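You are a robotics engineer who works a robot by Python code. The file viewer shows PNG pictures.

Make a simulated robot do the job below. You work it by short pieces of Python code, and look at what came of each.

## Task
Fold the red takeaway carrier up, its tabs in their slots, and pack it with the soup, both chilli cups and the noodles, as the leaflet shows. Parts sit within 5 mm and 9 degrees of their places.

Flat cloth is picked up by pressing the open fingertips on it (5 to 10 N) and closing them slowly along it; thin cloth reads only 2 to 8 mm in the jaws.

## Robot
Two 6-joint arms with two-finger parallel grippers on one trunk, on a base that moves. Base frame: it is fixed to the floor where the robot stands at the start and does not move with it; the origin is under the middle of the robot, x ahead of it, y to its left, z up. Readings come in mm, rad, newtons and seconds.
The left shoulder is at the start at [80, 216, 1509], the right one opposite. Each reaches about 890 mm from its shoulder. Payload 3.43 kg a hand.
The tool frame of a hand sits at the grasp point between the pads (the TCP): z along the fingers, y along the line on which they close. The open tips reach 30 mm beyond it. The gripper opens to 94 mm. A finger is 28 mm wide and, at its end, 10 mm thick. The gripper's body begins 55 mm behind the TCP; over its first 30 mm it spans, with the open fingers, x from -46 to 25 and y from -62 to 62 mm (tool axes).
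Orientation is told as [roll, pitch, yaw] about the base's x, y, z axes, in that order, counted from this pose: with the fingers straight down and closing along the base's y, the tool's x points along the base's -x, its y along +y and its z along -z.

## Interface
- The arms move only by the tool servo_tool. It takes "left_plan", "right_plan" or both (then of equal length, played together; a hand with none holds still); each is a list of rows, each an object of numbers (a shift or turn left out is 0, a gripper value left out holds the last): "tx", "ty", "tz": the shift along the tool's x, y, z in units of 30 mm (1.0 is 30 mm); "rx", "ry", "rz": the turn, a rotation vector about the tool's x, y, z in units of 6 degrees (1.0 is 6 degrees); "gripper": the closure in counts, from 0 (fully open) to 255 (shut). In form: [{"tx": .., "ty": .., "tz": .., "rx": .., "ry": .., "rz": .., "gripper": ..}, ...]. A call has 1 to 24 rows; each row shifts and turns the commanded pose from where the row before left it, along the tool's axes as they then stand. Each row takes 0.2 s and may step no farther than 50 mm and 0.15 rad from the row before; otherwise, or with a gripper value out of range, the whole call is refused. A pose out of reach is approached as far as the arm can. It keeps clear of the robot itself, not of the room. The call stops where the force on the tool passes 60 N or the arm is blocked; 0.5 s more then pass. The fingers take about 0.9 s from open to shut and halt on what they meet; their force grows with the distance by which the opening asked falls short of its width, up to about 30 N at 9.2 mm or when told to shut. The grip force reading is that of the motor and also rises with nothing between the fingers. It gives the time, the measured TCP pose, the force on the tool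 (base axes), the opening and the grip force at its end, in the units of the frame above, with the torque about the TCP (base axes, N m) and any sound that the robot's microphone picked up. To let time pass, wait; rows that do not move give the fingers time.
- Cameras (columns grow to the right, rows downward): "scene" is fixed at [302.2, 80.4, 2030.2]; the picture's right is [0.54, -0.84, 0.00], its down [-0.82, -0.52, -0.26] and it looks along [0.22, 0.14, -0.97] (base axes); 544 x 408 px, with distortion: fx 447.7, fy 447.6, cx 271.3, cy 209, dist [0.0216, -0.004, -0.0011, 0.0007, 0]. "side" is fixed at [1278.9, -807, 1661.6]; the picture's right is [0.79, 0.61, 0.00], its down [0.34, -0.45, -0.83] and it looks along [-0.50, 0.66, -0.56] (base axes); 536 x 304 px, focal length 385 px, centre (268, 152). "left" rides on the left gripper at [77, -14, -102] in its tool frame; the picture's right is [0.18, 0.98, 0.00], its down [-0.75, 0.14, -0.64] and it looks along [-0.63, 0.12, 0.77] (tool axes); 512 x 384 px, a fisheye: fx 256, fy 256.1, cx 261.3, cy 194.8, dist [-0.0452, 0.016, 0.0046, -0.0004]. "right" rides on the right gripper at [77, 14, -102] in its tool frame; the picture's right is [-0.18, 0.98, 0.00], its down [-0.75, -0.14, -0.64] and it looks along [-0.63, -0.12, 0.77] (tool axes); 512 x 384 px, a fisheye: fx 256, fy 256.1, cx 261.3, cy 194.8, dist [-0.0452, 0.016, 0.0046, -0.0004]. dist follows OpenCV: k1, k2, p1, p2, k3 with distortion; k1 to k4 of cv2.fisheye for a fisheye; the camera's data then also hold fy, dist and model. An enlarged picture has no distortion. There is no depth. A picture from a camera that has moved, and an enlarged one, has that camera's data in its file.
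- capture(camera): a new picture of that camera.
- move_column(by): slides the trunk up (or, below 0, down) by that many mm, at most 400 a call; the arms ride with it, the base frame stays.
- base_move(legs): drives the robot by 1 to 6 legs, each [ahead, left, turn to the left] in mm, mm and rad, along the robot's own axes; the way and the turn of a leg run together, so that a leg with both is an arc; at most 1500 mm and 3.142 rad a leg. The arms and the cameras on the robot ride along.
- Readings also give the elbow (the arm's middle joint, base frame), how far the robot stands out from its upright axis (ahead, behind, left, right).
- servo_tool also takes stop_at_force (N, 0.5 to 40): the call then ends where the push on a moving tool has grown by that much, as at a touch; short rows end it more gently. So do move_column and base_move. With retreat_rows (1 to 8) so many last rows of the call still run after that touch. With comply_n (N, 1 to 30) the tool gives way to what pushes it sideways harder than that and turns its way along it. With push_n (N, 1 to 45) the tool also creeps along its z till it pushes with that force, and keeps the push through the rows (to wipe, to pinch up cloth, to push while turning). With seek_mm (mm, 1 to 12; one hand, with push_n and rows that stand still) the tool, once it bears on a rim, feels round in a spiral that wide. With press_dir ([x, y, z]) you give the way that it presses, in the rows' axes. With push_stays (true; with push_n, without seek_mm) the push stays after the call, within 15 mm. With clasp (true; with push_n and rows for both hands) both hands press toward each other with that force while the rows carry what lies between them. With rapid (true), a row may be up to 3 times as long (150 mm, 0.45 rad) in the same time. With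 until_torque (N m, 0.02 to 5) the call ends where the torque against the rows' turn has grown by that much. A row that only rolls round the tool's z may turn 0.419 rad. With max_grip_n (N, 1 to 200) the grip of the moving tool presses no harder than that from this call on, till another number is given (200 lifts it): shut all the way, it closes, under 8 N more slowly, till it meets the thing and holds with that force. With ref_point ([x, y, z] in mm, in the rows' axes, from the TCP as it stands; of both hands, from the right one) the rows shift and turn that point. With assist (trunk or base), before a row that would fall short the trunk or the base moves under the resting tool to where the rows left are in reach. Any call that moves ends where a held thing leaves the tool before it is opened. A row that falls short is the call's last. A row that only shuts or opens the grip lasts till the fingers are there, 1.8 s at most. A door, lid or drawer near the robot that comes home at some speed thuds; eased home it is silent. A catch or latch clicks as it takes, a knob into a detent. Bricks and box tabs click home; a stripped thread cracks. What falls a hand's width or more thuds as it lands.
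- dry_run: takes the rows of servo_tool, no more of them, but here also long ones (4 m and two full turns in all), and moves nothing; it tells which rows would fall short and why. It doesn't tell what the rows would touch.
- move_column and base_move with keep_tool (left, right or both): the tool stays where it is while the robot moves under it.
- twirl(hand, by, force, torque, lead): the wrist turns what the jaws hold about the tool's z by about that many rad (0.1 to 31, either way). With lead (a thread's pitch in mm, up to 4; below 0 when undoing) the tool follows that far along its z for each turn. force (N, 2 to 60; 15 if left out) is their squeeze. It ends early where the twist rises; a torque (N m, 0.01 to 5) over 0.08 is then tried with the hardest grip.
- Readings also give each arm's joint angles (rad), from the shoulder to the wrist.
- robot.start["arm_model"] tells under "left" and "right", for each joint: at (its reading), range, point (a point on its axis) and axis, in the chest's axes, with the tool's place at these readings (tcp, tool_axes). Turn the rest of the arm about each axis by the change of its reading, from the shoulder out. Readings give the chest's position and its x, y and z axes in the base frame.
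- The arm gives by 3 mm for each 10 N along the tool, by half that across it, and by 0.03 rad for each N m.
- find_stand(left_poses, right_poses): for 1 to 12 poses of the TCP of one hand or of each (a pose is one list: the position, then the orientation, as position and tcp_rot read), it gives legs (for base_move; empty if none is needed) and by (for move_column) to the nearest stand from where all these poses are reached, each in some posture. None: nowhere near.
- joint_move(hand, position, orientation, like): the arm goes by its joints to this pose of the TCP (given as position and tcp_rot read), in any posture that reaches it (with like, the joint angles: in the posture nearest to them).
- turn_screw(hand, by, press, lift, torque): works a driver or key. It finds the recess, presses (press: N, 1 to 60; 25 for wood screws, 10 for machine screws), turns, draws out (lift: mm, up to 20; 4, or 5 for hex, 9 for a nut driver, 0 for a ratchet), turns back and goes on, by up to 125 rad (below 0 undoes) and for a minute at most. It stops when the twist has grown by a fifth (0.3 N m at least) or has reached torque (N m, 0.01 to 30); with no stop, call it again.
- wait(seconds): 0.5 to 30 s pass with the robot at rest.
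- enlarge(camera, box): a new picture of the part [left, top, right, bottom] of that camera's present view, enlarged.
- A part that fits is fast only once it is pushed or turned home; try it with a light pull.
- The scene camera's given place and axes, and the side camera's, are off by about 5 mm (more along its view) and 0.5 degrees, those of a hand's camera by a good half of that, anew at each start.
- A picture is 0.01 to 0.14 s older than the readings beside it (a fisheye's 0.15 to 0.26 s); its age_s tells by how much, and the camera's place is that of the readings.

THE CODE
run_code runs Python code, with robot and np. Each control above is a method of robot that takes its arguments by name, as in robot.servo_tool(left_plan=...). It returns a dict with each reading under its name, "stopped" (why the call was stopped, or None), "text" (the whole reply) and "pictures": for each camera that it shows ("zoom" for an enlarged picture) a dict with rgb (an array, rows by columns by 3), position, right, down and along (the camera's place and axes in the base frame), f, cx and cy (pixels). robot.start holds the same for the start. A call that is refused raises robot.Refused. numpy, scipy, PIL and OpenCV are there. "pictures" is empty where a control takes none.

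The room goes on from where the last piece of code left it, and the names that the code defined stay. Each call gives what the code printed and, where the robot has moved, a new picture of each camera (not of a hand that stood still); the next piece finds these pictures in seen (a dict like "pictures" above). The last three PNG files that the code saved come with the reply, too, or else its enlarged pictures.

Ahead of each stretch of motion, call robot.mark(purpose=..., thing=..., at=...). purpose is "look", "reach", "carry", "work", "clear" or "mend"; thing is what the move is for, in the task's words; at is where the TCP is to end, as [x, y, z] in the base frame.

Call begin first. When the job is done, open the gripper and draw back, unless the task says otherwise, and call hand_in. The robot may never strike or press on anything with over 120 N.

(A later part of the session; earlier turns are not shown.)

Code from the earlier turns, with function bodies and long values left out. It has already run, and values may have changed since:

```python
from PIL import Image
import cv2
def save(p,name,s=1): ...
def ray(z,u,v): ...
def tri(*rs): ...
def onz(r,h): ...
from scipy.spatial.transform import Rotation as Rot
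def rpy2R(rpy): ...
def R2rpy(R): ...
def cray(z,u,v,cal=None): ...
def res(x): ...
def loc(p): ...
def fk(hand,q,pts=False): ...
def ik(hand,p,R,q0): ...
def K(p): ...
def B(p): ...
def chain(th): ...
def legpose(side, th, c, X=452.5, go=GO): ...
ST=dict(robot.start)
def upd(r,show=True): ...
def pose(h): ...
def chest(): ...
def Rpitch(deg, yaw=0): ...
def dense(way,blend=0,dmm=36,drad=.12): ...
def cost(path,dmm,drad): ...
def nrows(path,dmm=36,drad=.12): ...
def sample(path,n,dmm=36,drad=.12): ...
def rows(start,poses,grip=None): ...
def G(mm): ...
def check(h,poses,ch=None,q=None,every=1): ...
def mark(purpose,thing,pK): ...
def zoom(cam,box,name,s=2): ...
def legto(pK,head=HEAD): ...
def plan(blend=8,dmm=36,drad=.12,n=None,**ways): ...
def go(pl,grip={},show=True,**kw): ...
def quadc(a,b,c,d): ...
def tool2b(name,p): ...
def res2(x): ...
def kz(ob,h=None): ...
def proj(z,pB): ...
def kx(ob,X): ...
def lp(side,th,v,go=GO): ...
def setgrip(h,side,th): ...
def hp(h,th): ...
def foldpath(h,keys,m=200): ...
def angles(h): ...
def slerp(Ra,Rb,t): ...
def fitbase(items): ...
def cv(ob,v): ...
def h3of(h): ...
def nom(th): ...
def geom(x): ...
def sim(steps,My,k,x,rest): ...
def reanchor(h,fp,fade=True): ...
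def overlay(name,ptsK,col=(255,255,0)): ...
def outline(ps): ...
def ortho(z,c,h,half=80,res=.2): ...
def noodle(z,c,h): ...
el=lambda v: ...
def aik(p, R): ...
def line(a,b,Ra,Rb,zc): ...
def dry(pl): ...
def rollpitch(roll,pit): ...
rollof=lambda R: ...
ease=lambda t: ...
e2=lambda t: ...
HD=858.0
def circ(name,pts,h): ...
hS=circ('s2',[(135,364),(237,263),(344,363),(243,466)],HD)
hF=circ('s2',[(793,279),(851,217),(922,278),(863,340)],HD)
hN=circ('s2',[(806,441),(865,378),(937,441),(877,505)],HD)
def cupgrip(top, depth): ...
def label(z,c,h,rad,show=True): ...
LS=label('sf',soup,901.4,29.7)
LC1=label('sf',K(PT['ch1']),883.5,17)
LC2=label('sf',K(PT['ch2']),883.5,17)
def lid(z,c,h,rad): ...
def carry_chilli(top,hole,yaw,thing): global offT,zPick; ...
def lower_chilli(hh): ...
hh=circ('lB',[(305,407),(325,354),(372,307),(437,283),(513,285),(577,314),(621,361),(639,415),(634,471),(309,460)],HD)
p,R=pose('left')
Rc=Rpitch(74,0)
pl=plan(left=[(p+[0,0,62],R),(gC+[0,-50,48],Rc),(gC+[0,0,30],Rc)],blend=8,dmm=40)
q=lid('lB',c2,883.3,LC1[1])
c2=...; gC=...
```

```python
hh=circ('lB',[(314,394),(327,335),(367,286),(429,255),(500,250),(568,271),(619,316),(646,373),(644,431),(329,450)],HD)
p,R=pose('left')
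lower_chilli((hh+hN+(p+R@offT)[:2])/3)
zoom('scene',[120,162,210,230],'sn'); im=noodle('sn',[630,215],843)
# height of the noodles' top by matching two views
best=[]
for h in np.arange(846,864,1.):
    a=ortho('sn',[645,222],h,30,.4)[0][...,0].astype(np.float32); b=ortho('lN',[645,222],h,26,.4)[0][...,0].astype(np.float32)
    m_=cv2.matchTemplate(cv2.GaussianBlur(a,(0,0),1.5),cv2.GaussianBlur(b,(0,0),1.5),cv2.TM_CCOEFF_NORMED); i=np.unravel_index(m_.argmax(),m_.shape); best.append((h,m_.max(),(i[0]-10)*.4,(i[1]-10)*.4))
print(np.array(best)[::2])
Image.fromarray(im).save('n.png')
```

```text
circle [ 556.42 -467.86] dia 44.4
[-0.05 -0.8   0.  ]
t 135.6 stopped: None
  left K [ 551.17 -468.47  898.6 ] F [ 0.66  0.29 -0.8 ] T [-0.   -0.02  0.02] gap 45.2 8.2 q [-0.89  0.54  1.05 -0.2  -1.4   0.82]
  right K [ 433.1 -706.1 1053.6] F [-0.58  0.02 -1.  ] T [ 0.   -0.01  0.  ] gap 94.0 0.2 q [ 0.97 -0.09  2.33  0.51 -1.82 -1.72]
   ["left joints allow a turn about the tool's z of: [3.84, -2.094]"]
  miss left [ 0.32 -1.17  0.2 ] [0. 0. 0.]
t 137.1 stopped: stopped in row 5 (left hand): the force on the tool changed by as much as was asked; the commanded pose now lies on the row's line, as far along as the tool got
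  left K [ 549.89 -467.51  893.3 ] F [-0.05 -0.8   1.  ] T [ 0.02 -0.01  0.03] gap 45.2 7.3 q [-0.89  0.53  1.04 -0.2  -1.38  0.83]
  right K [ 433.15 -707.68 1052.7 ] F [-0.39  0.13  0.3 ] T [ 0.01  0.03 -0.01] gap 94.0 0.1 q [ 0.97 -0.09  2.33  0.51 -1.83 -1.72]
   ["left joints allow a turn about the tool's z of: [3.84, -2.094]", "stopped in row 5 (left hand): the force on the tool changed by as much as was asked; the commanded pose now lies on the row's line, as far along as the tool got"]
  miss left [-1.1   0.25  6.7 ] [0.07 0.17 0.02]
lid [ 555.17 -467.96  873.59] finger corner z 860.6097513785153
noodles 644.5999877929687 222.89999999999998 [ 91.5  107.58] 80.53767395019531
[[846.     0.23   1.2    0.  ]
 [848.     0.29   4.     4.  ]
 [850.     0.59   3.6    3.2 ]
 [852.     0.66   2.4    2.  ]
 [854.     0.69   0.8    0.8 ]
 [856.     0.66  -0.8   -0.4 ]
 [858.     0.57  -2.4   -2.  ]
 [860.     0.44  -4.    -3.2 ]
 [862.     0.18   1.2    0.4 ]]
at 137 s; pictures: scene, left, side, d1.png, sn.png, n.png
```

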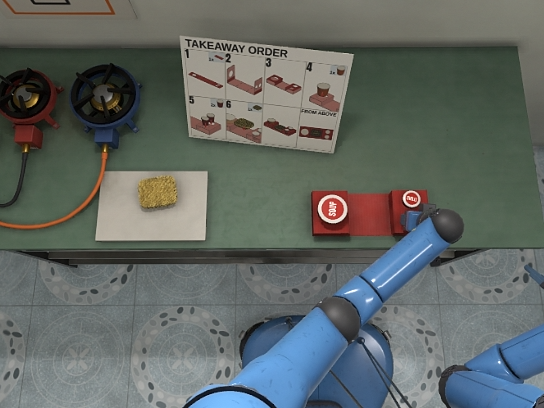

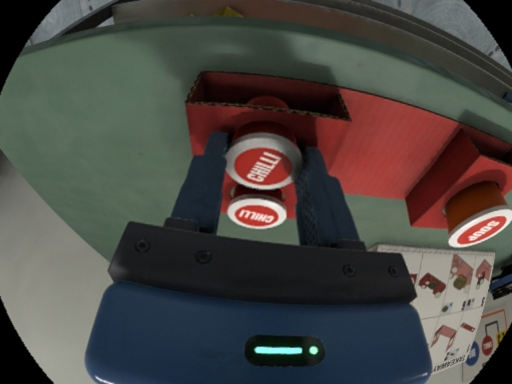

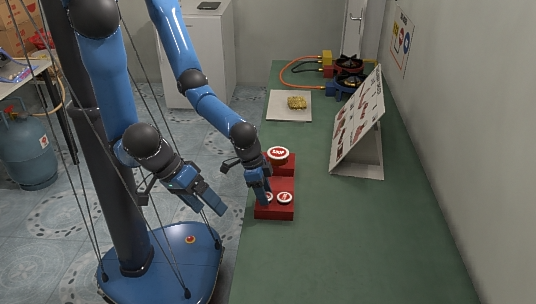

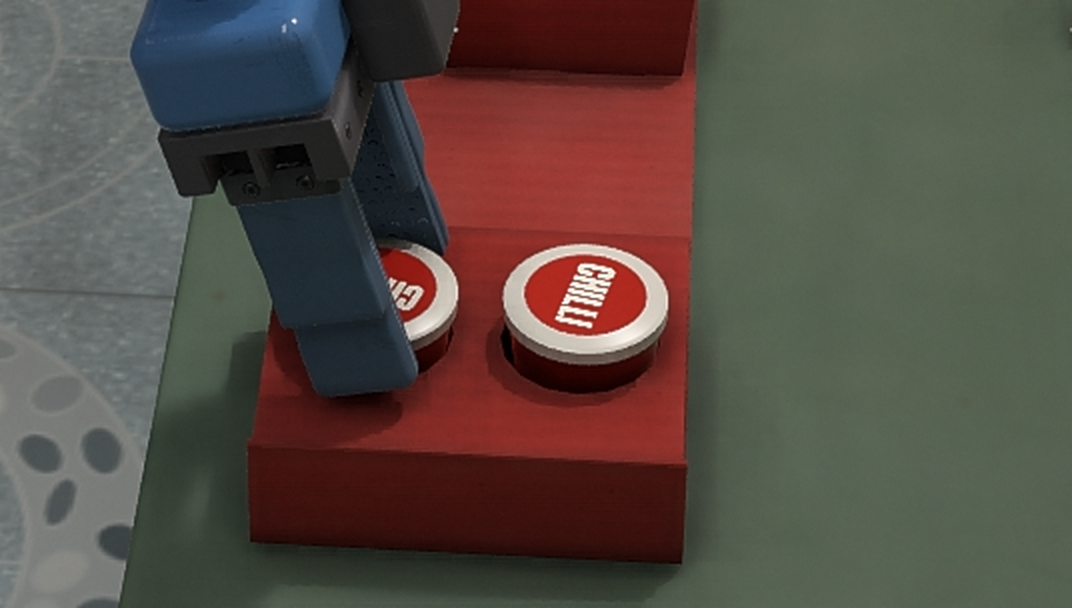

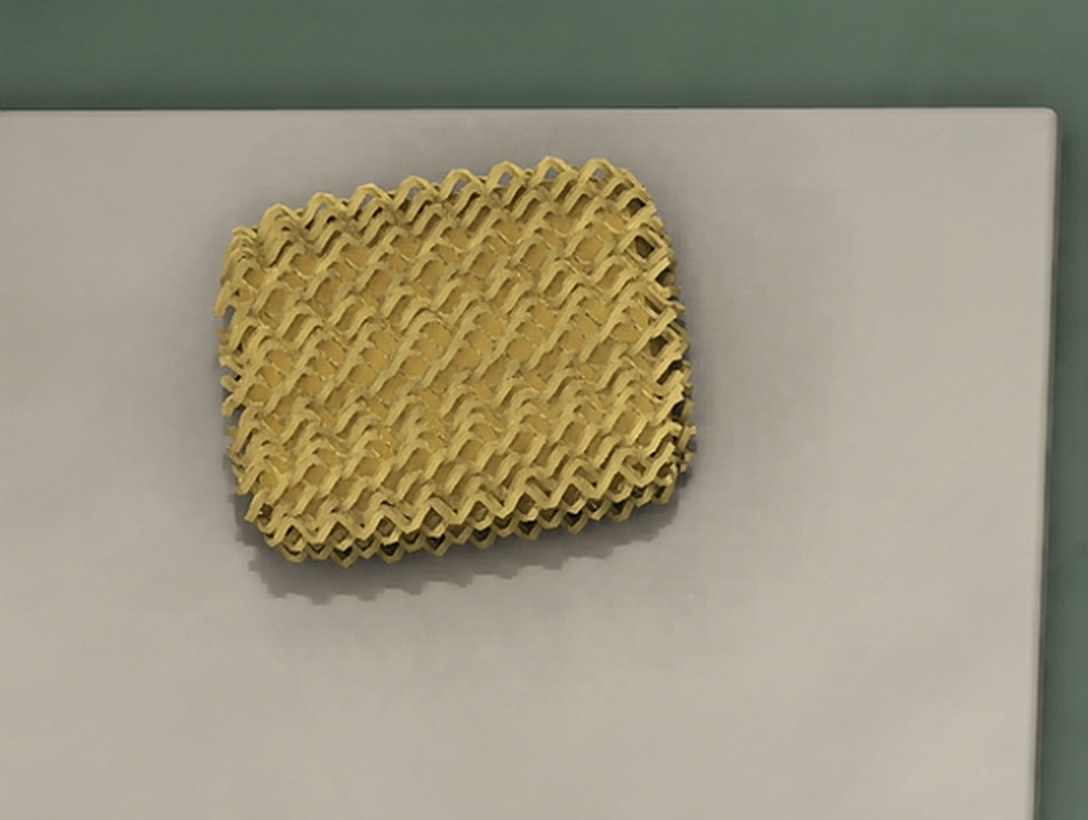

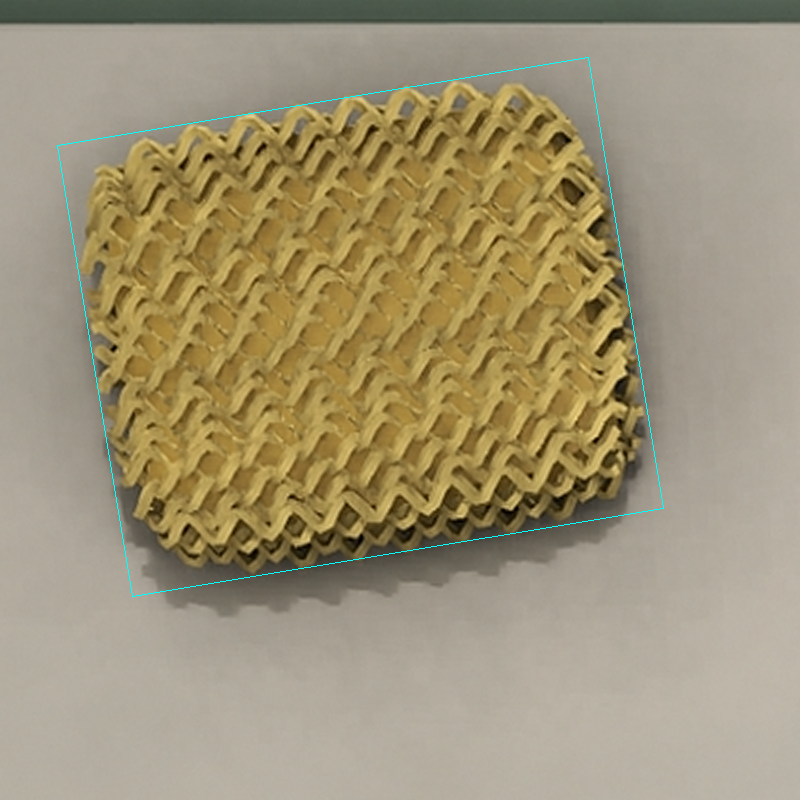

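```python
mark('clear','near chilli cup',pose('left')[0]+[0,0,50])
r=upd(robot.servo_tool(left_plan=[{'gripper':G(60)}]))
p,R=pose('left'); nc=np.array([644.5,222.8,867.]); Rn=Rpitch(90,9.7-90)
pl=plan(left=[(p+[0,0,58],R),(nc+[-5,-70,65],Rn),(nc+[0,0,34],Rn)],blend=8,dmm=40); check('left',pl['left']+[(nc,Rn)]); dry({'left':pl['left']+[(nc,Rn)]}); print(len(pl['left']))
rw=rows(pose('left'),pl['left']); rw[5]['gripper']=0
mark('reach','noodles',nc)
r=upd(robot.servo_tool(left_plan=rw)); r=upd(robot.wait(seconds=.5))
zoom('left',[160,20,380,220],'lB'); zoom('scene',[300,165,440,270],'s2'); zoom('side',[262,76,332,116],'d1')
label('s2',hN,873.7,LC1[1]); label('s2',hF,873.7,LC1[1])
def match(z,h=854.8,c=(645,222)):
    a=ortho('sn',[645,222],854.8,24,.4)[0][...,0].astype(np.float32); b=ortho(z,c,h,32,.4)[0][...,0].astype(np.float32)
    m_=cv2.matchTemplate(cv2.GaussianBlur(b,(0,0),1.5),cv2.GaussianBlur(a,(0,0),1.5),cv2.TM_CCOEFF_NORMED); i=np.unravel_index(m_.argmax(),m_.shape); return m_.max(),-(i[0]-20)*.4,-(i[1]-20)*.4
print(match('lB'))
```

```text
t 137.9 stopped: None
  left K [ 549.36 -467.41  893.1 ] F [-0.03  0.14 -0.5 ] T [0.03 0.01 0.  ] gap 60.1 0.0 q [-0.89  0.53  1.04 -0.2  -1.38  0.83]
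  right K [ 432.68 -707.49 1053.  ] F [-0.44 -0.31 -0.4 ] T [ 0.03 -0.02  0.  ] gap 94.0 0.0 q [ 0.97 -0.09  2.33  0.51 -1.82 -1.72]
   ["left joints allow a turn about the tool's z of: [3.84, -2.094]"]
left err 0.0001 margin 0.19 end [ 0.51  0.64  0.8   0.   -1.44 -1.91] min [-0.89  0.2   0.8  -0.2  -1.82 -1.91] max [ 0.51  0.64  1.72  0.05 -1.44  0.81] step 0.16974467455773656
every row is in reach
21
t 142.6 stopped: None
  left K [648.45 222.41 900.4 ] F [ 0.77  0.81 -0.3 ] T [-0.02 -0.05  0.02] gap 94.0 0.0 q [ 0.51  0.63  0.92  0.   -1.55 -1.91]
  right K [ 433.02 -706.41 1053.1 ] F [-0.52 -0.26  0.1 ] T [0.   0.02 0.03] gap 94.0 0.1 q [ 0.97 -0.09  2.33  0.51 -1.82 -1.72]
   ["left joints allow a turn about the tool's z of: [1.047, -4.887]"]
t 143.1 stopped: None
  left K [648.31 222.38 900.2 ] F [ 0.03 -0.14  0.4 ] T [-0.01 -0.    0.02] gap 94.0 0.0 q [ 0.51  0.62  0.93  0.   -1.56 -1.91]
  right K [ 433.08 -706.32 1053.2 ] F [-0.19 -0.47 -0.5 ] T [0.01 0.07 0.02] gap 94.0 0.1 q [ 0.97 -0.09  2.33  0.51 -1.82 -1.72]
label [ 555.95 -468.63] z 873.7 dia 34.11 72
label [ 615.29 -467.48] z 873.7 dia 34.13 72
(np.float32(0.23085295), np.float64(-2.0), np.float64(8.0))
at 143 s; pictures: scene, left, side, lB.png, s2.png, d1.png
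```

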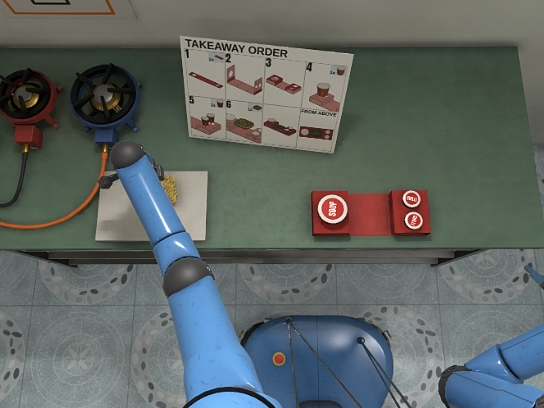

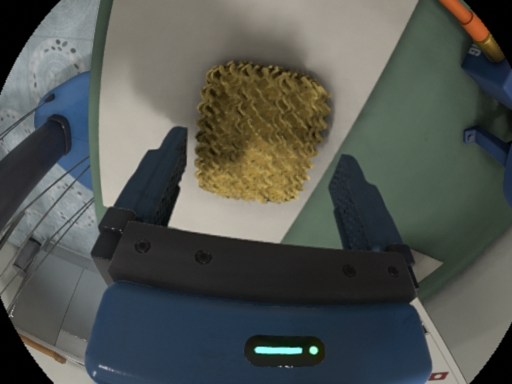

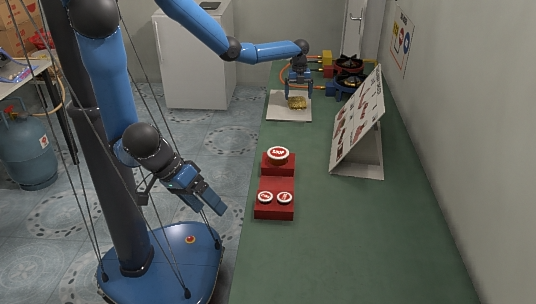

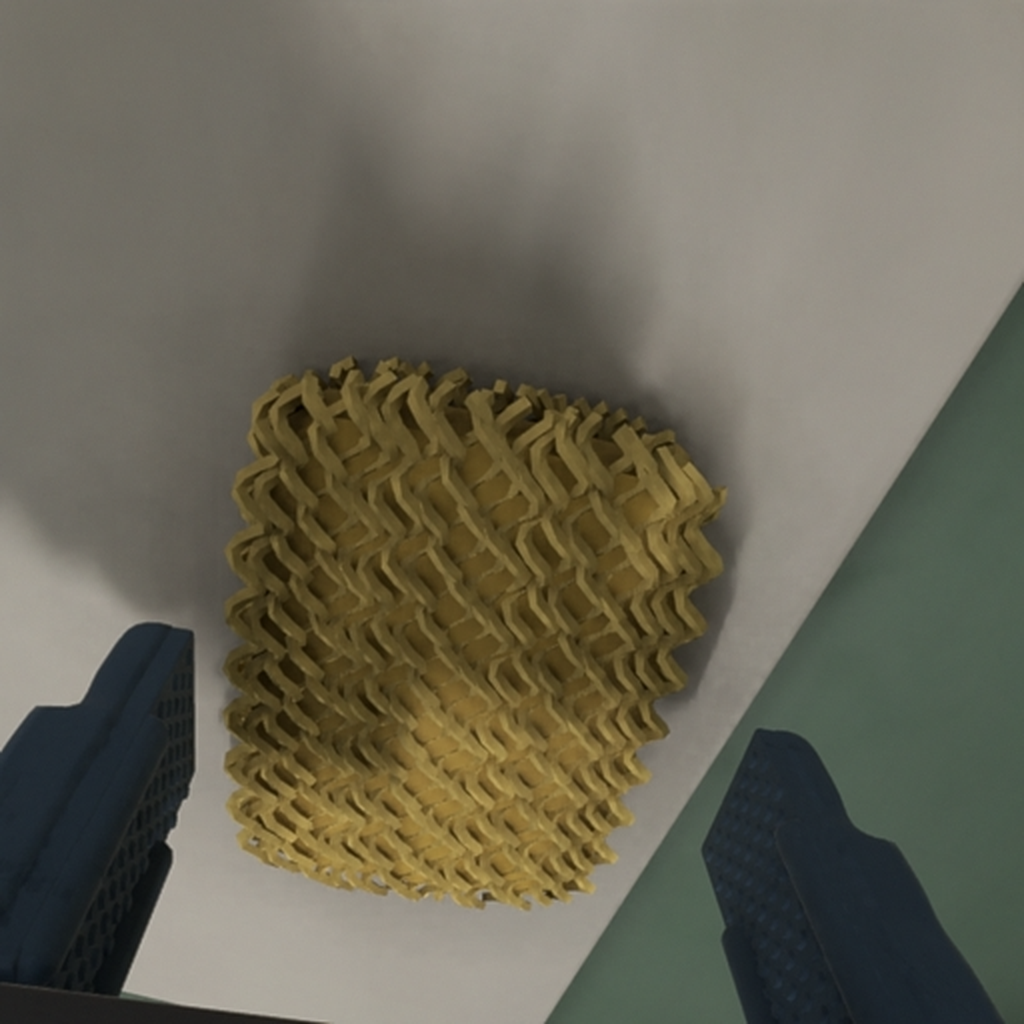

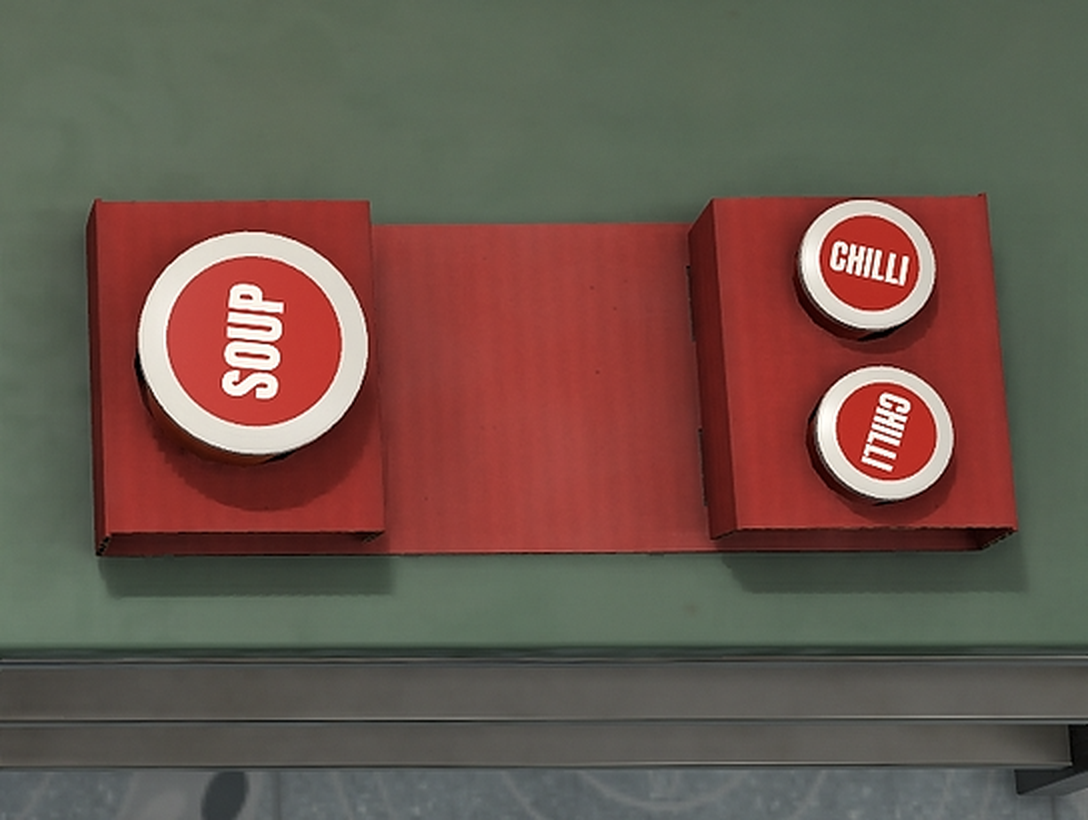

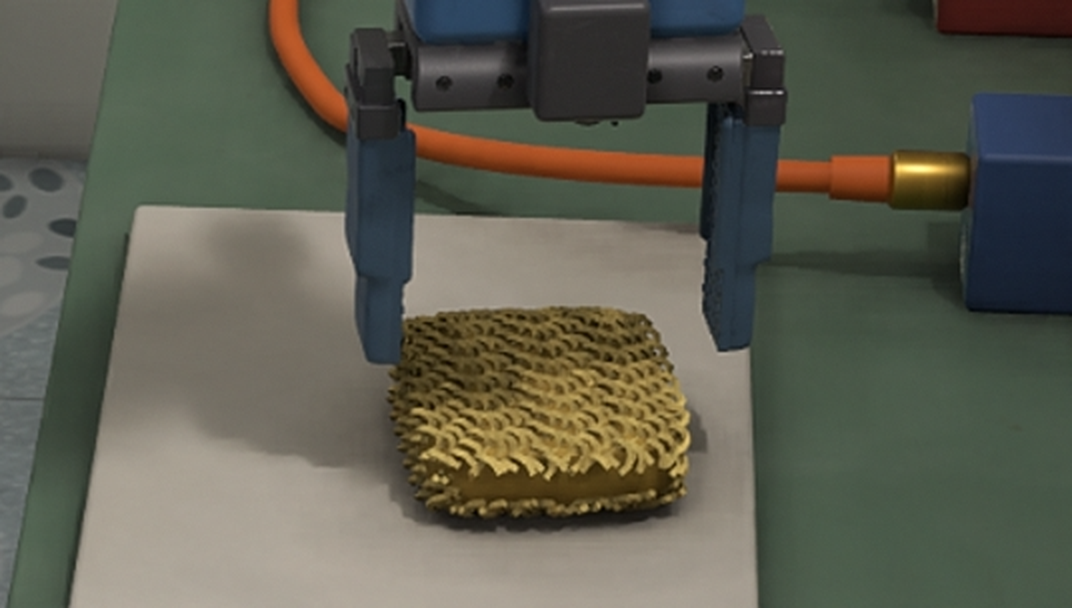

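```python
p,R=pose('left')
L_=np.array([Rn.T@(kz(('lB',*q),853)-nc) for q in[(224,551),(224,608),(223,665),(222,716),(224,766)]]); R_=np.array([Rn.T@(kz(('lB',*q),853)-nc) for q in[(707,630),(688,684),(670,733),(652,779),(635,822)]])
print(L_[:,1],R_[:,1],L_[:,0],R_[:,0]); e=(L_[:,1].mean()+R_[:,1].mean())/2; print(e); assert abs(e)<2.5
nc2=nc+Rn[:,1]*e*.6
r=go(plan(left=[(nc2+[0,0,24],Rn)],dmm=6,blend=0))
r=go(plan(left=[(nc2+[0,0,20],Rn),(nc2,Rn)],dmm=5,blend=0),stop_at_force=4)
zoom('left',[160,50,380,250],'lB'); zoom('side',[262,76,332,116],'d1')
```

```text
[-43.59 -43.5  -43.58 -43.69 -43.21] [42.29 42.57 42.71 42.63 42.51] [ 18.76   8.49  -2.75 -13.69 -25.24] [ 20.24   9.37  -1.37 -12.33 -23.4 ]
-0.4862978888975107
t 144.4 stopped: None
  left K [644.99 222.04 890.6 ] F [-0.4   0.86  0.2 ] T [ 0.01  0.04 -0.02] gap 94.0 0.0 q [ 0.51  0.62  0.91  0.   -1.53 -1.92]
  right K [ 433.08 -706.32 1053.2 ] F [ 0.27  0.42 -0.6 ] T [ 0.   -0.01  0.02] gap 94.0 0.0 q [ 0.97 -0.09  2.33  0.51 -1.82 -1.72]
   ["left joints allow a turn about the tool's z of: [1.047, -4.887]"]
  miss left [ 0.77 -0.71 -0.4 ] [-0.09  0.16 -0.2 ]
t 146.1 stopped: None
  left K [643.79 221.86 867.8 ] F [ 0.41  0.45 -0.8 ] T [-0.01  0.04 -0.01] gap 94.0 0.0 q [ 0.51  0.63  0.81  0.01 -1.44 -1.91]
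  right K [ 432.99 -706.27 1053.2 ] F [-0.06  0.64 -0.3 ] T [ 0.02 -0.   -0.02] gap 94.0 0.1 q [ 0.97 -0.09  2.33  0.51 -1.82 -1.72]
   ["left joints allow a turn about the tool's z of: [1.047, -4.887]"]
  miss left [-0.42 -0.89  0.8 ] [-0.15 -0.49  0.2 ]
at 146 s; pictures: scene, left, side, lB.png, d1.png
```

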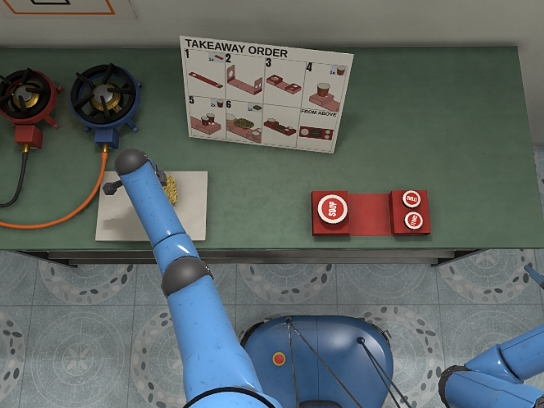

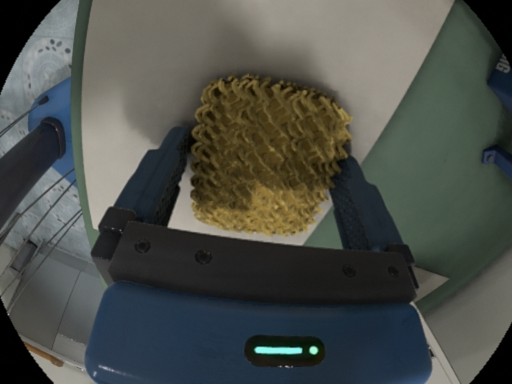

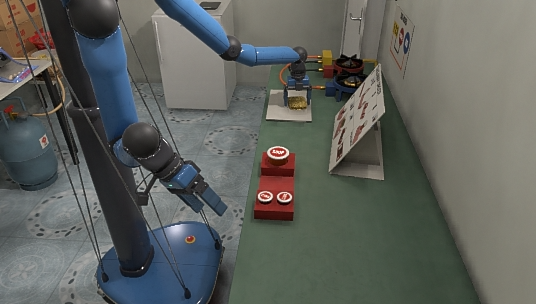

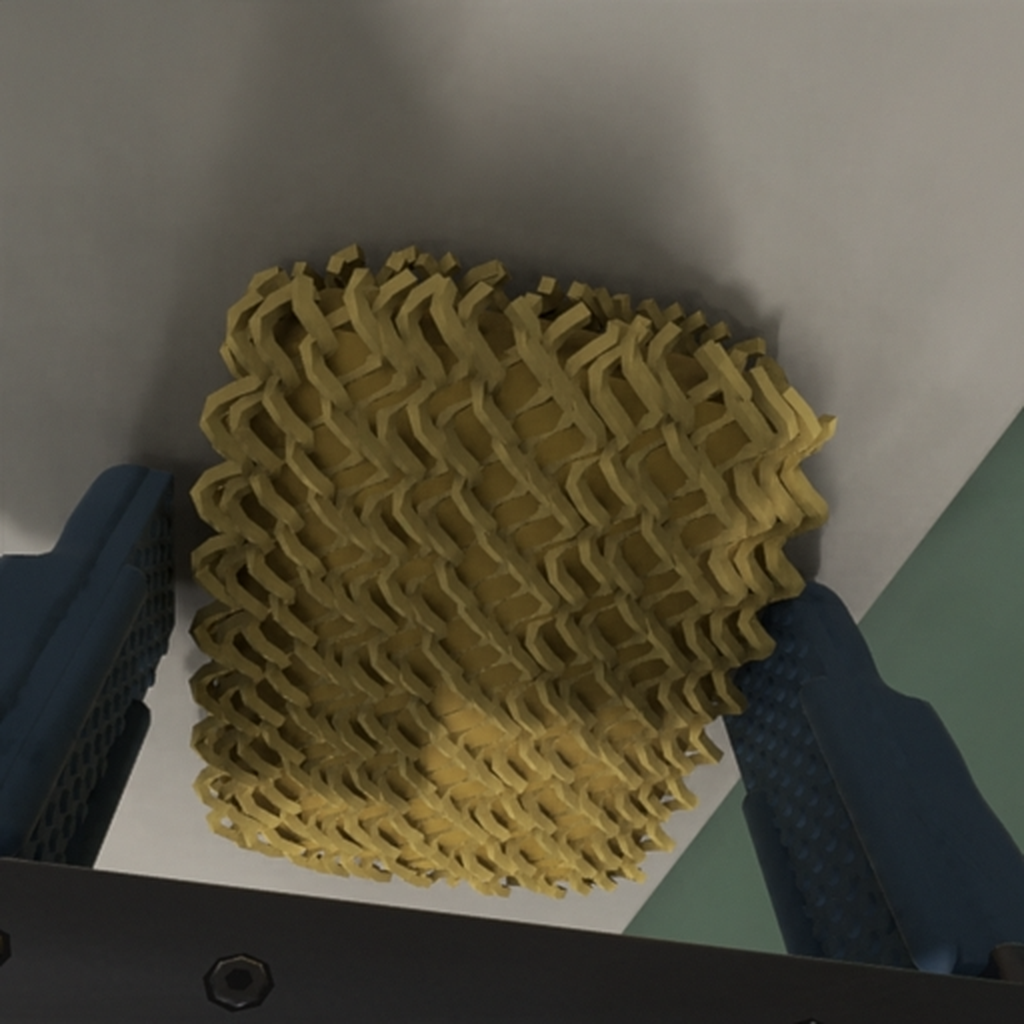

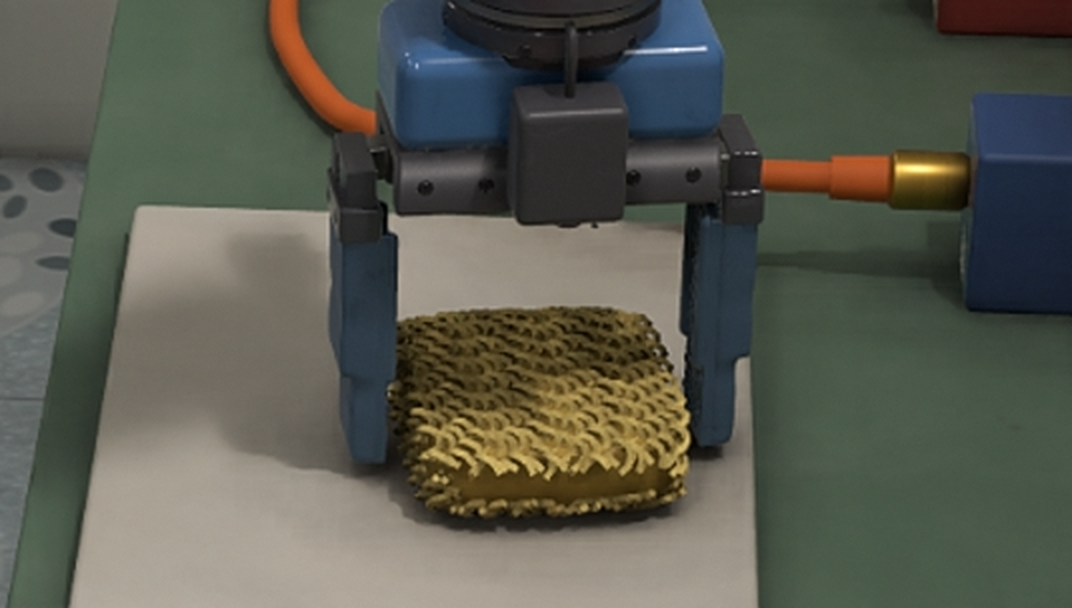

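```python
r=upd(robot.servo_tool(left_plan=[{'gripper':255}],max_grip_n=10))
assert 70<ST['left_finger_gap']<90
p,R=pose('left'); offT=R.T@(np.array([644.3,222.8,843.5])-p); offT[1]=0; zPick=p[2]; print(offT)
bay=np.array([584.4,-360.35]); yw=np.degrees(np.arctan2(R[1,1],R[0,1])); Rt=Rot.from_euler('z',.3-yw,degrees=True).as_matrix()@R
end=np.r_[bay,843.5-9.3]-Rt@offT; over=end+[0,0,48]
pl=plan(left=[(p+[0,0,76],R),(end+[0,0,86],Rt),(over,Rt)],dmm=40,blend=6); check('left',pl['left']+[(end,Rt)]); dry({'left':pl['left']+[(end,Rt)]}); print(np.array([x[0] for x in pl['left'][-6:]]))
mark('carry','noodles',end)
r=go(pl); r=upd(robot.wait(seconds=.5),False); p,R=pose('left'); print(p+R@offT,bay)
zoom('left',[150,10,390,250],'lB'); zoom('side',[228,135,338,215],'d1'); zoom('scene',[320,165,430,250],'s2')
```

```text
t 147.4 stopped: None
  left K [643.49 221.94 867.7 ] F [-1.11  0.13  0.3 ] T [-0.03  0.01 -0.01] gap 84.6 8.1 q [ 0.51  0.63  0.81  0.01 -1.44 -1.91]
  right K [ 432.89 -706.43 1053.2 ] F [-0.47  0.19 -0.4 ] T [ 0.02 -0.    0.01] gap 94.0 0.1 q [ 0.97 -0.09  2.33  0.51 -1.82 -1.72]
   ["left joints allow a turn about the tool's z of: [1.047, -4.887]"]
[ 0.81  0.   24.2 ]
left err 0.0001 margin 0.12 end [-0.63  0.52  0.98 -0.   -1.49 -0.93] min [-0.63  0.29  0.9  -0.   -1.89 -1.91] max [ 0.51  0.61  1.6   0.01 -1.49 -0.93] step 0.18143013036449762
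every row is in reach
[[ 597.85 -226.89  944.24]
 [ 593.87 -266.06  944.29]
 [ 589.89 -305.22  944.34]
 [ 585.91 -344.38  943.91]
 [ 584.23 -360.91  922.15]
 [ 584.21 -361.06  906.41]]
t 151.6 stopped: None
  left K [ 583.79 -362.07  904.8 ] F [ 0.65 -0.66 -1.1 ] T [0.03 0.01 0.  ] gap 84.6 8.6 q [-0.64  0.51  1.15 -0.   -1.65 -0.93]
  right K [ 433.19 -706.15 1053.2 ] F [-0.56  0.6  -0.3 ] T [-0.01 -0.    0.  ] gap 94.0 0.1 q [ 0.97 -0.09  2.33  0.51 -1.82 -1.72]
   ["left joints allow a turn about the tool's z of: [1.92, -3.84]"]
  miss left [-0.42 -1.   -1.61] [0.23 0.23 0.15]
[ 583.96 -361.17  880.9 ] [ 584.4  -360.35]
at 152 s; pictures: scene, left, side, lB.png, d1.png, s2.png
```

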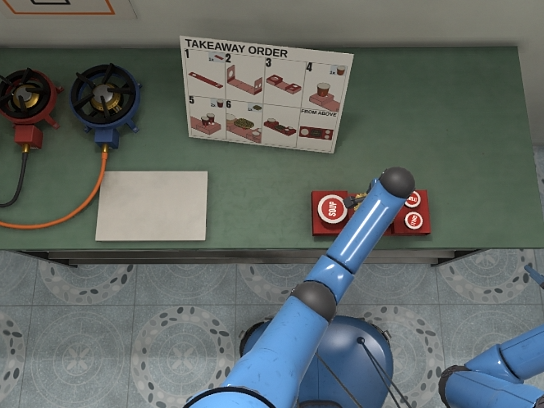

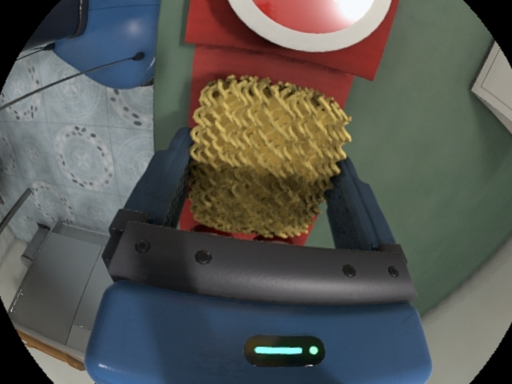

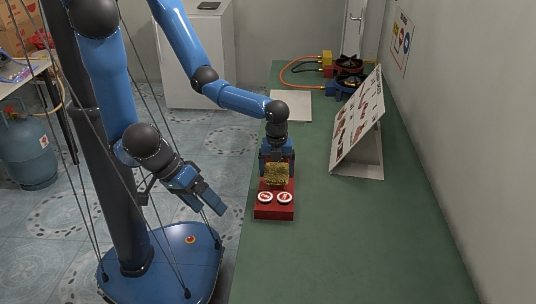

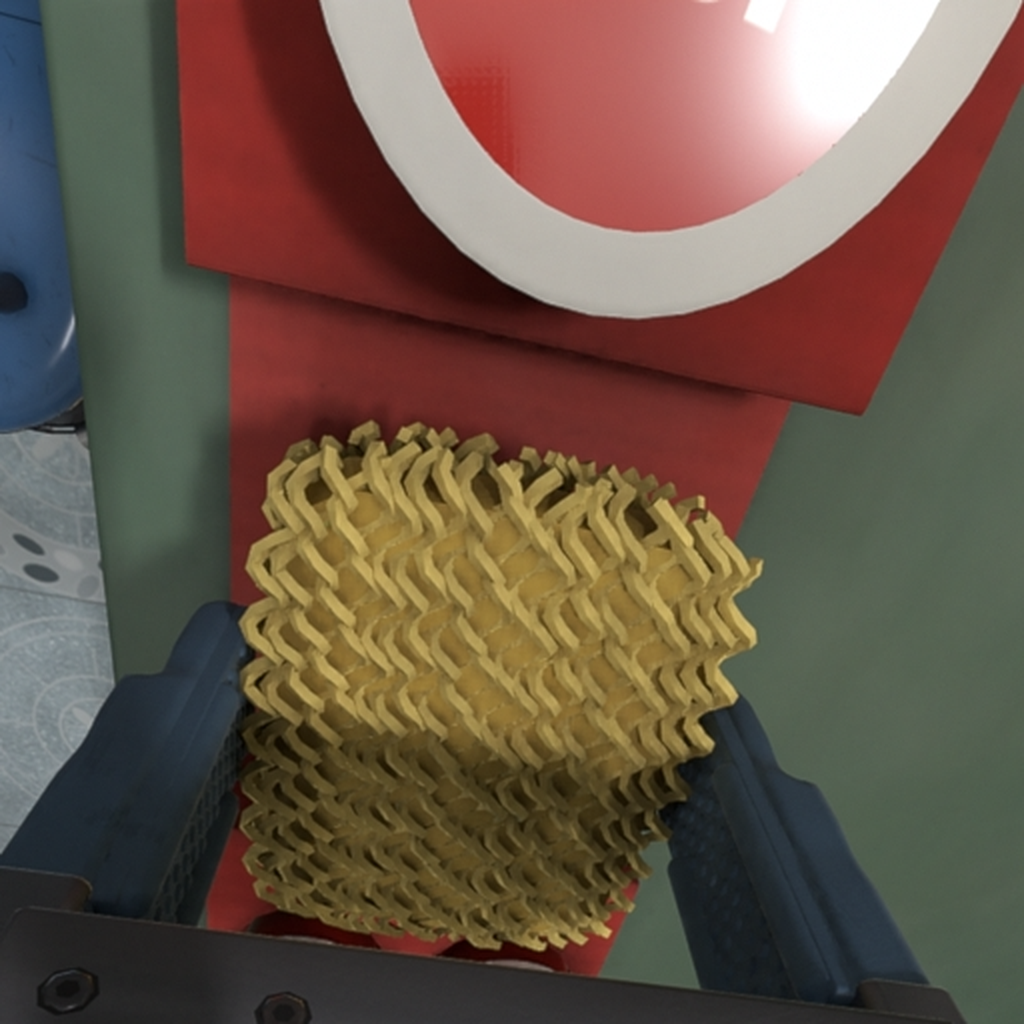

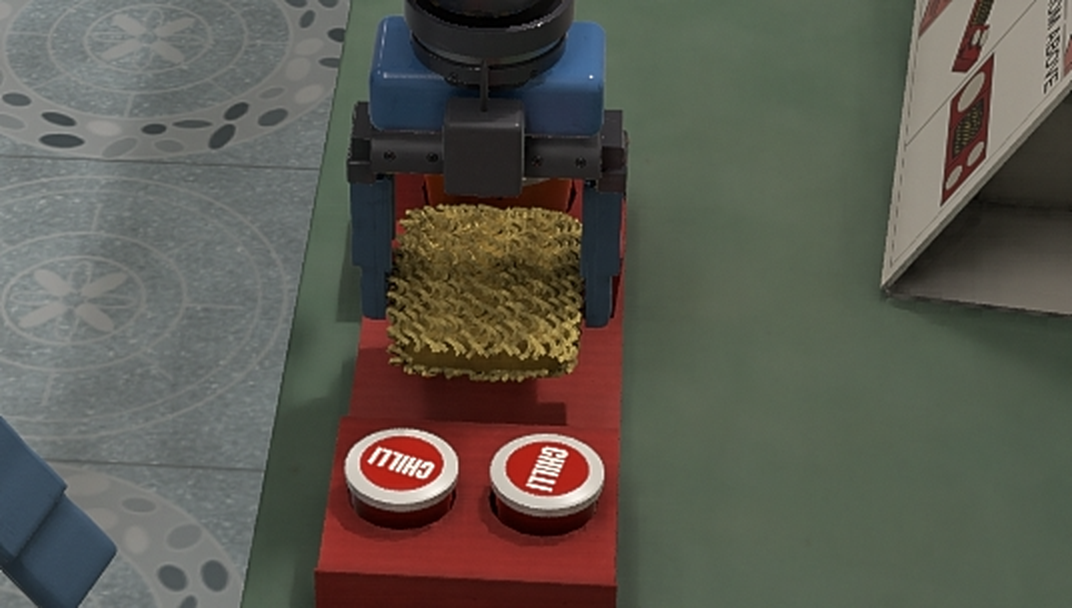

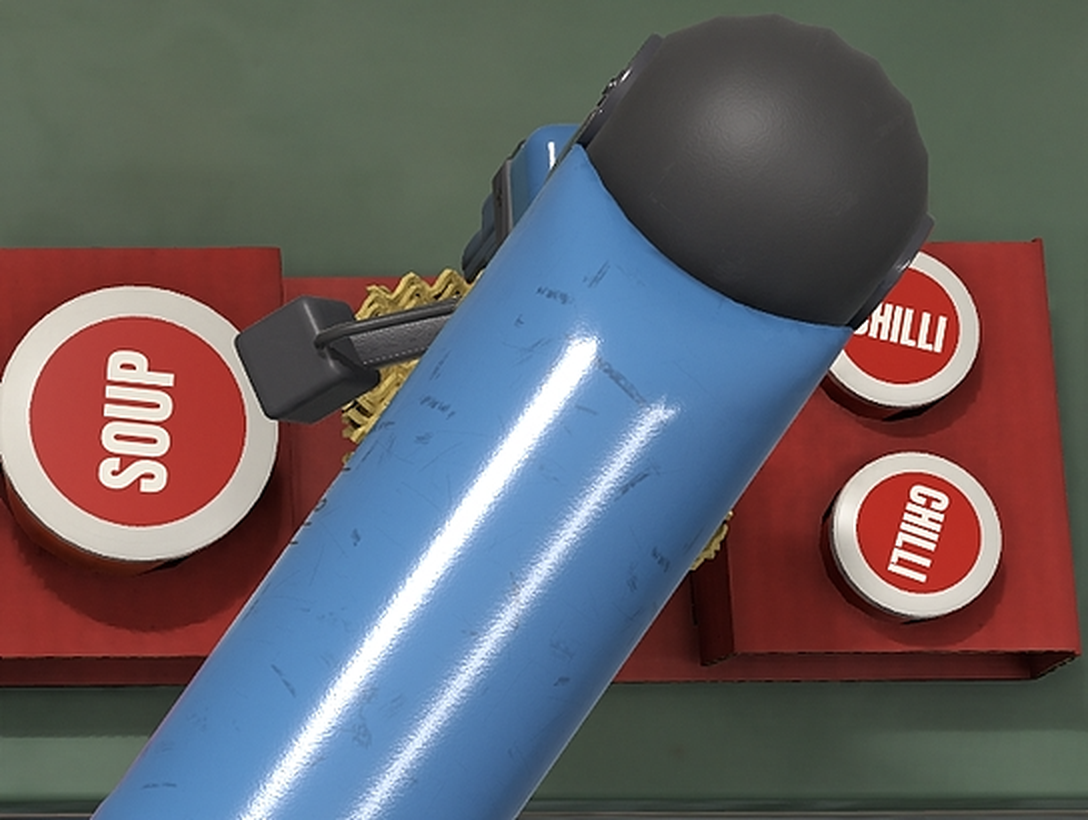

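```python
print(kz(('lB',187,264),HD),kz(('lB',862,415),HD))
p,R=pose('left'); d=np.r_[(bay-(p+R@offT)[:2])*.7,0]; tg=p+d; tg[2]=zPick-9.3+5
r=go(plan(left=[(tg,R)],dmm=10,blend=0)); assert not r['stopped'] and abs(ST['left_ft_force'][2])<3
p,R=pose('left')
r=go(plan(left=[(p-[0,0,12],R)],dmm=2,blend=0),stop_at_force=2.5)
p,R=pose('left'); print(p+R@offT,bay)
zoom('left',[150,10,390,250],'lB'); zoom('side',[228,140,338,215],'d1')
```

```text
[ 524.84 -298.69  858.  ] [ 641.95 -297.77  858.  ]
t 153.6 stopped: None
  left K [ 585.21 -360.25  861.6 ] F [ 0.08  0.67 -1.1 ] T [0.02 0.03 0.  ] gap 84.6 8.8 q [-0.63  0.52  0.99 -0.   -1.51 -0.93]
  right K [ 433.11 -706.46 1053.1 ] F [ 0.55  0.48 -0.2 ] T [-0.02 -0.03  0.  ] gap 94.0 0.0 q [ 0.97 -0.09  2.33  0.51 -1.82 -1.72]
   ["left joints allow a turn about the tool's z of: [1.92, -3.84]"]
  miss left [ 1.06  1.16 -1.8 ] [-0.    0.06 -0.  ]
t 155.2 stopped: stopped in row 6 (left hand): the force on the tool changed by as much as was asked; the commanded pose now lies on the row's line, as far along as the tool got
  left K [ 585.31 -359.72  858.3 ] F [-0.63 -0.42 -1.6 ] T [0.04 0.   0.04] gap 84.6 8.5 q [-0.63  0.52  0.97 -0.   -1.49 -0.93]
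  right K [ 433.36 -706.62 1052.9 ] F [ 0.47  0.17 -0.2 ] T [0.04 0.04 0.06] gap 94.0 0.0 q [ 0.97 -0.09  2.33  0.51 -1.83 -1.72]
   ["left joints allow a turn about the tool's z of: [1.92, -3.84]", "stopped in row 6 (left hand): the force on the tool changed by as much as was asked; the commanded pose now lies on the row's line, as far along as the tool got"]
  miss left [0.1  0.53 8.7 ] [-0.06 -0.06  0.  ]
[ 585.43 -358.93  834.1 ] [ 584.4  -360.35]
at 155 s; pictures: scene, left, side, lB.png, d1.png
```

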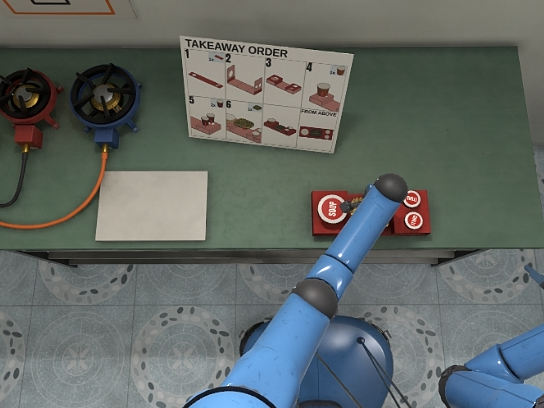

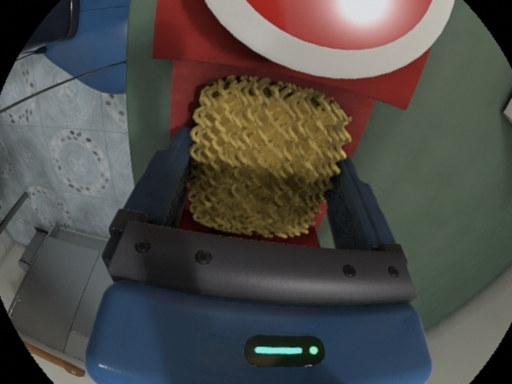

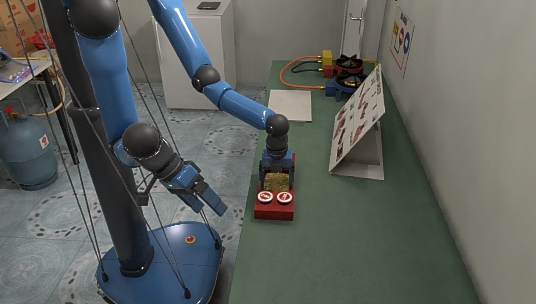

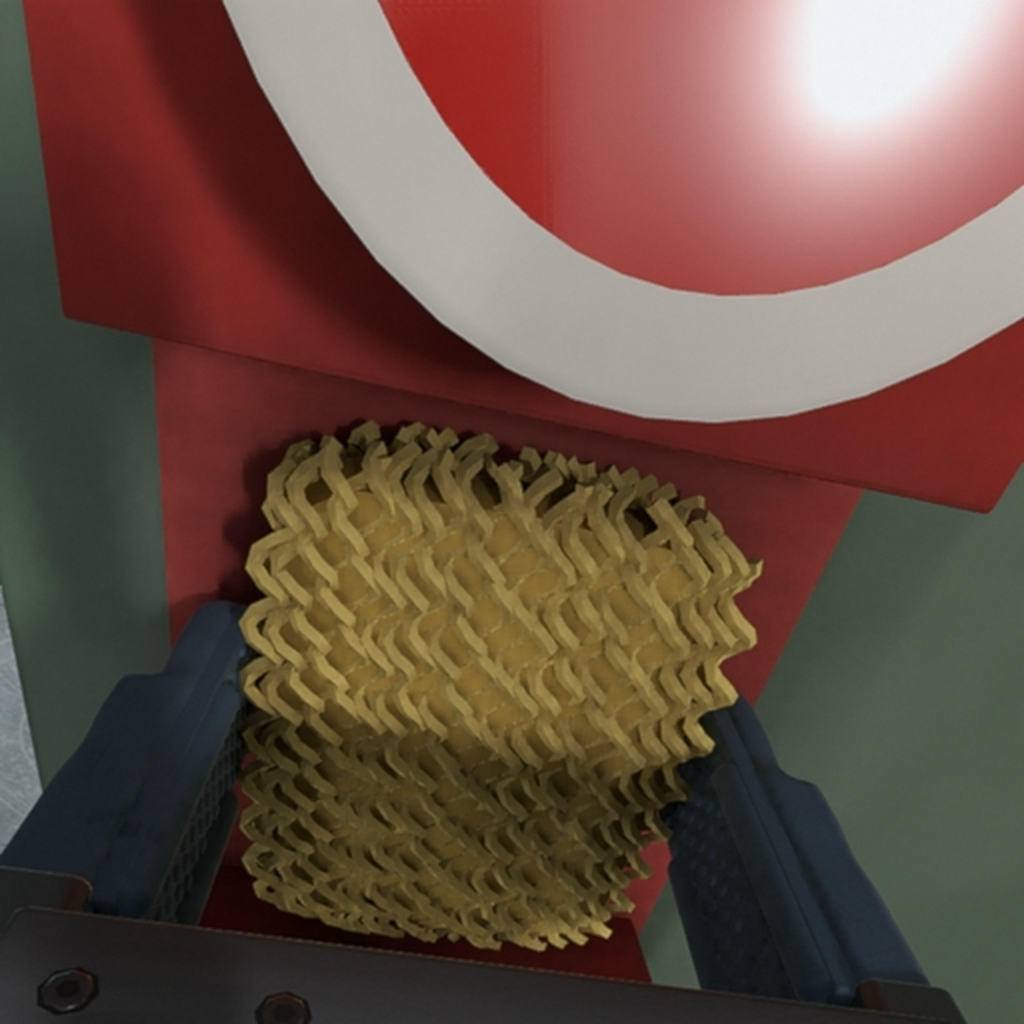

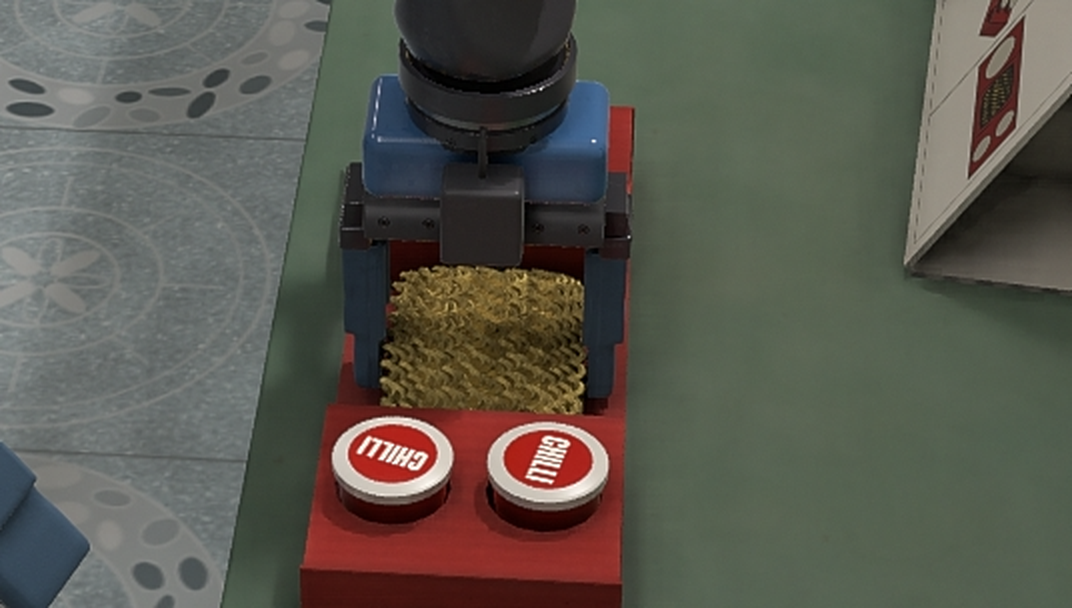

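```python
park=np.array([540,-40,985.])
mark('clear','noodles',park)
r=upd(robot.servo_tool(left_plan=[{'gripper':0}]))
p,R=pose('left'); Rp=Rot.from_euler('y',-25,degrees=True).as_matrix()@R
first=[(p+[0,0,6],R),(p+[0,0,18],R),(p+[0,0,36],R)]
path=dense([first[-1],(p+[0,0,105],R),(park,Rp)],7)
pl={'left':first+sample(path,nrows(path))[1:]}; check('left',pl['left']); dry(pl)
r=go(pl); upd(robot.wait(seconds=2),False)
zoom('scene',[305,168,435,262],'s2'); zoom('side',[222,142,332,224],'d1'); zoom('left',[150,150,400,300],'lB')
noodle('s2',bay,834.2); label('s2',hS,892,LS[1]); label('s2',hN,873.7,LC1[1]); label('s2',hF,873.7,LC1[1]); print(bay,hS,hN,hF)
zoom('right',[285,120,365,215],'rB')
```

```text
t 156.0 stopped: None
  left K [ 583.61 -359.21  858.4 ] F [-0.5  -0.03 -0.6 ] T [-0.01 -0.01 -0.03] gap 93.9 0.1 q [-0.63  0.52  0.97 -0.   -1.49 -0.93]
  right K [ 432.97 -706.49 1053.1 ] F [-0.72 -0.01  0.8 ] T [0.05 0.   0.  ] gap 94.0 0.0 q [ 0.97 -0.09  2.33  0.51 -1.82 -1.72]
   ["left joints allow a turn about the tool's z of: [1.92, -3.84]"]
left err 0.0001 margin 0.14 end [ 0.03 -0.12  2.17  0.01 -1.61 -1.59] min [-0.63 -0.12  1.01 -0.09 -1.86 -1.59] max [ 0.03  0.51  2.17  0.01 -1.52 -0.93] step 0.14485380049372454
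every row is in reach
t 159.5 stopped: None
  left K [542.11 -40.85 983.2 ] F [ 0.05  0.08 -1.1 ] T [-0.03 -0.01  0.02] gap 93.9 0.1 q [ 0.03 -0.11  2.16  0.02 -1.62 -1.59]
  right K [ 433.02 -706.41 1053.2 ] F [-0.13 -0.75 -0.3 ] T [ 0.03 -0.02  0.02] gap 94.0 0.0 q [ 0.97 -0.09  2.33  0.51 -1.82 -1.72]
   ["left joints allow a turn about the tool's z of: [1.396, -4.538]"]
  miss left [ 2.11 -0.85 -1.8 ] [-0.16  0.3  -0.34]
noodles 585.1149291992188 -362.5654541015625 [ 88.59 106.99] 89.57559967041016
label [ 583.41 -252.71] z 892 dia 58.82 72
label [ 555.97 -468.65] z 873.7 dia 34.14 72
label [ 615.31 -467.52] z 873.7 dia 34.13 72
[ 584.4  -360.35] [ 583.73 -252.17] [ 555.92 -468.48] [ 614.03 -468.13]
at 161 s; pictures: scene, left, side, d1.png, lB.png, rB.png
```

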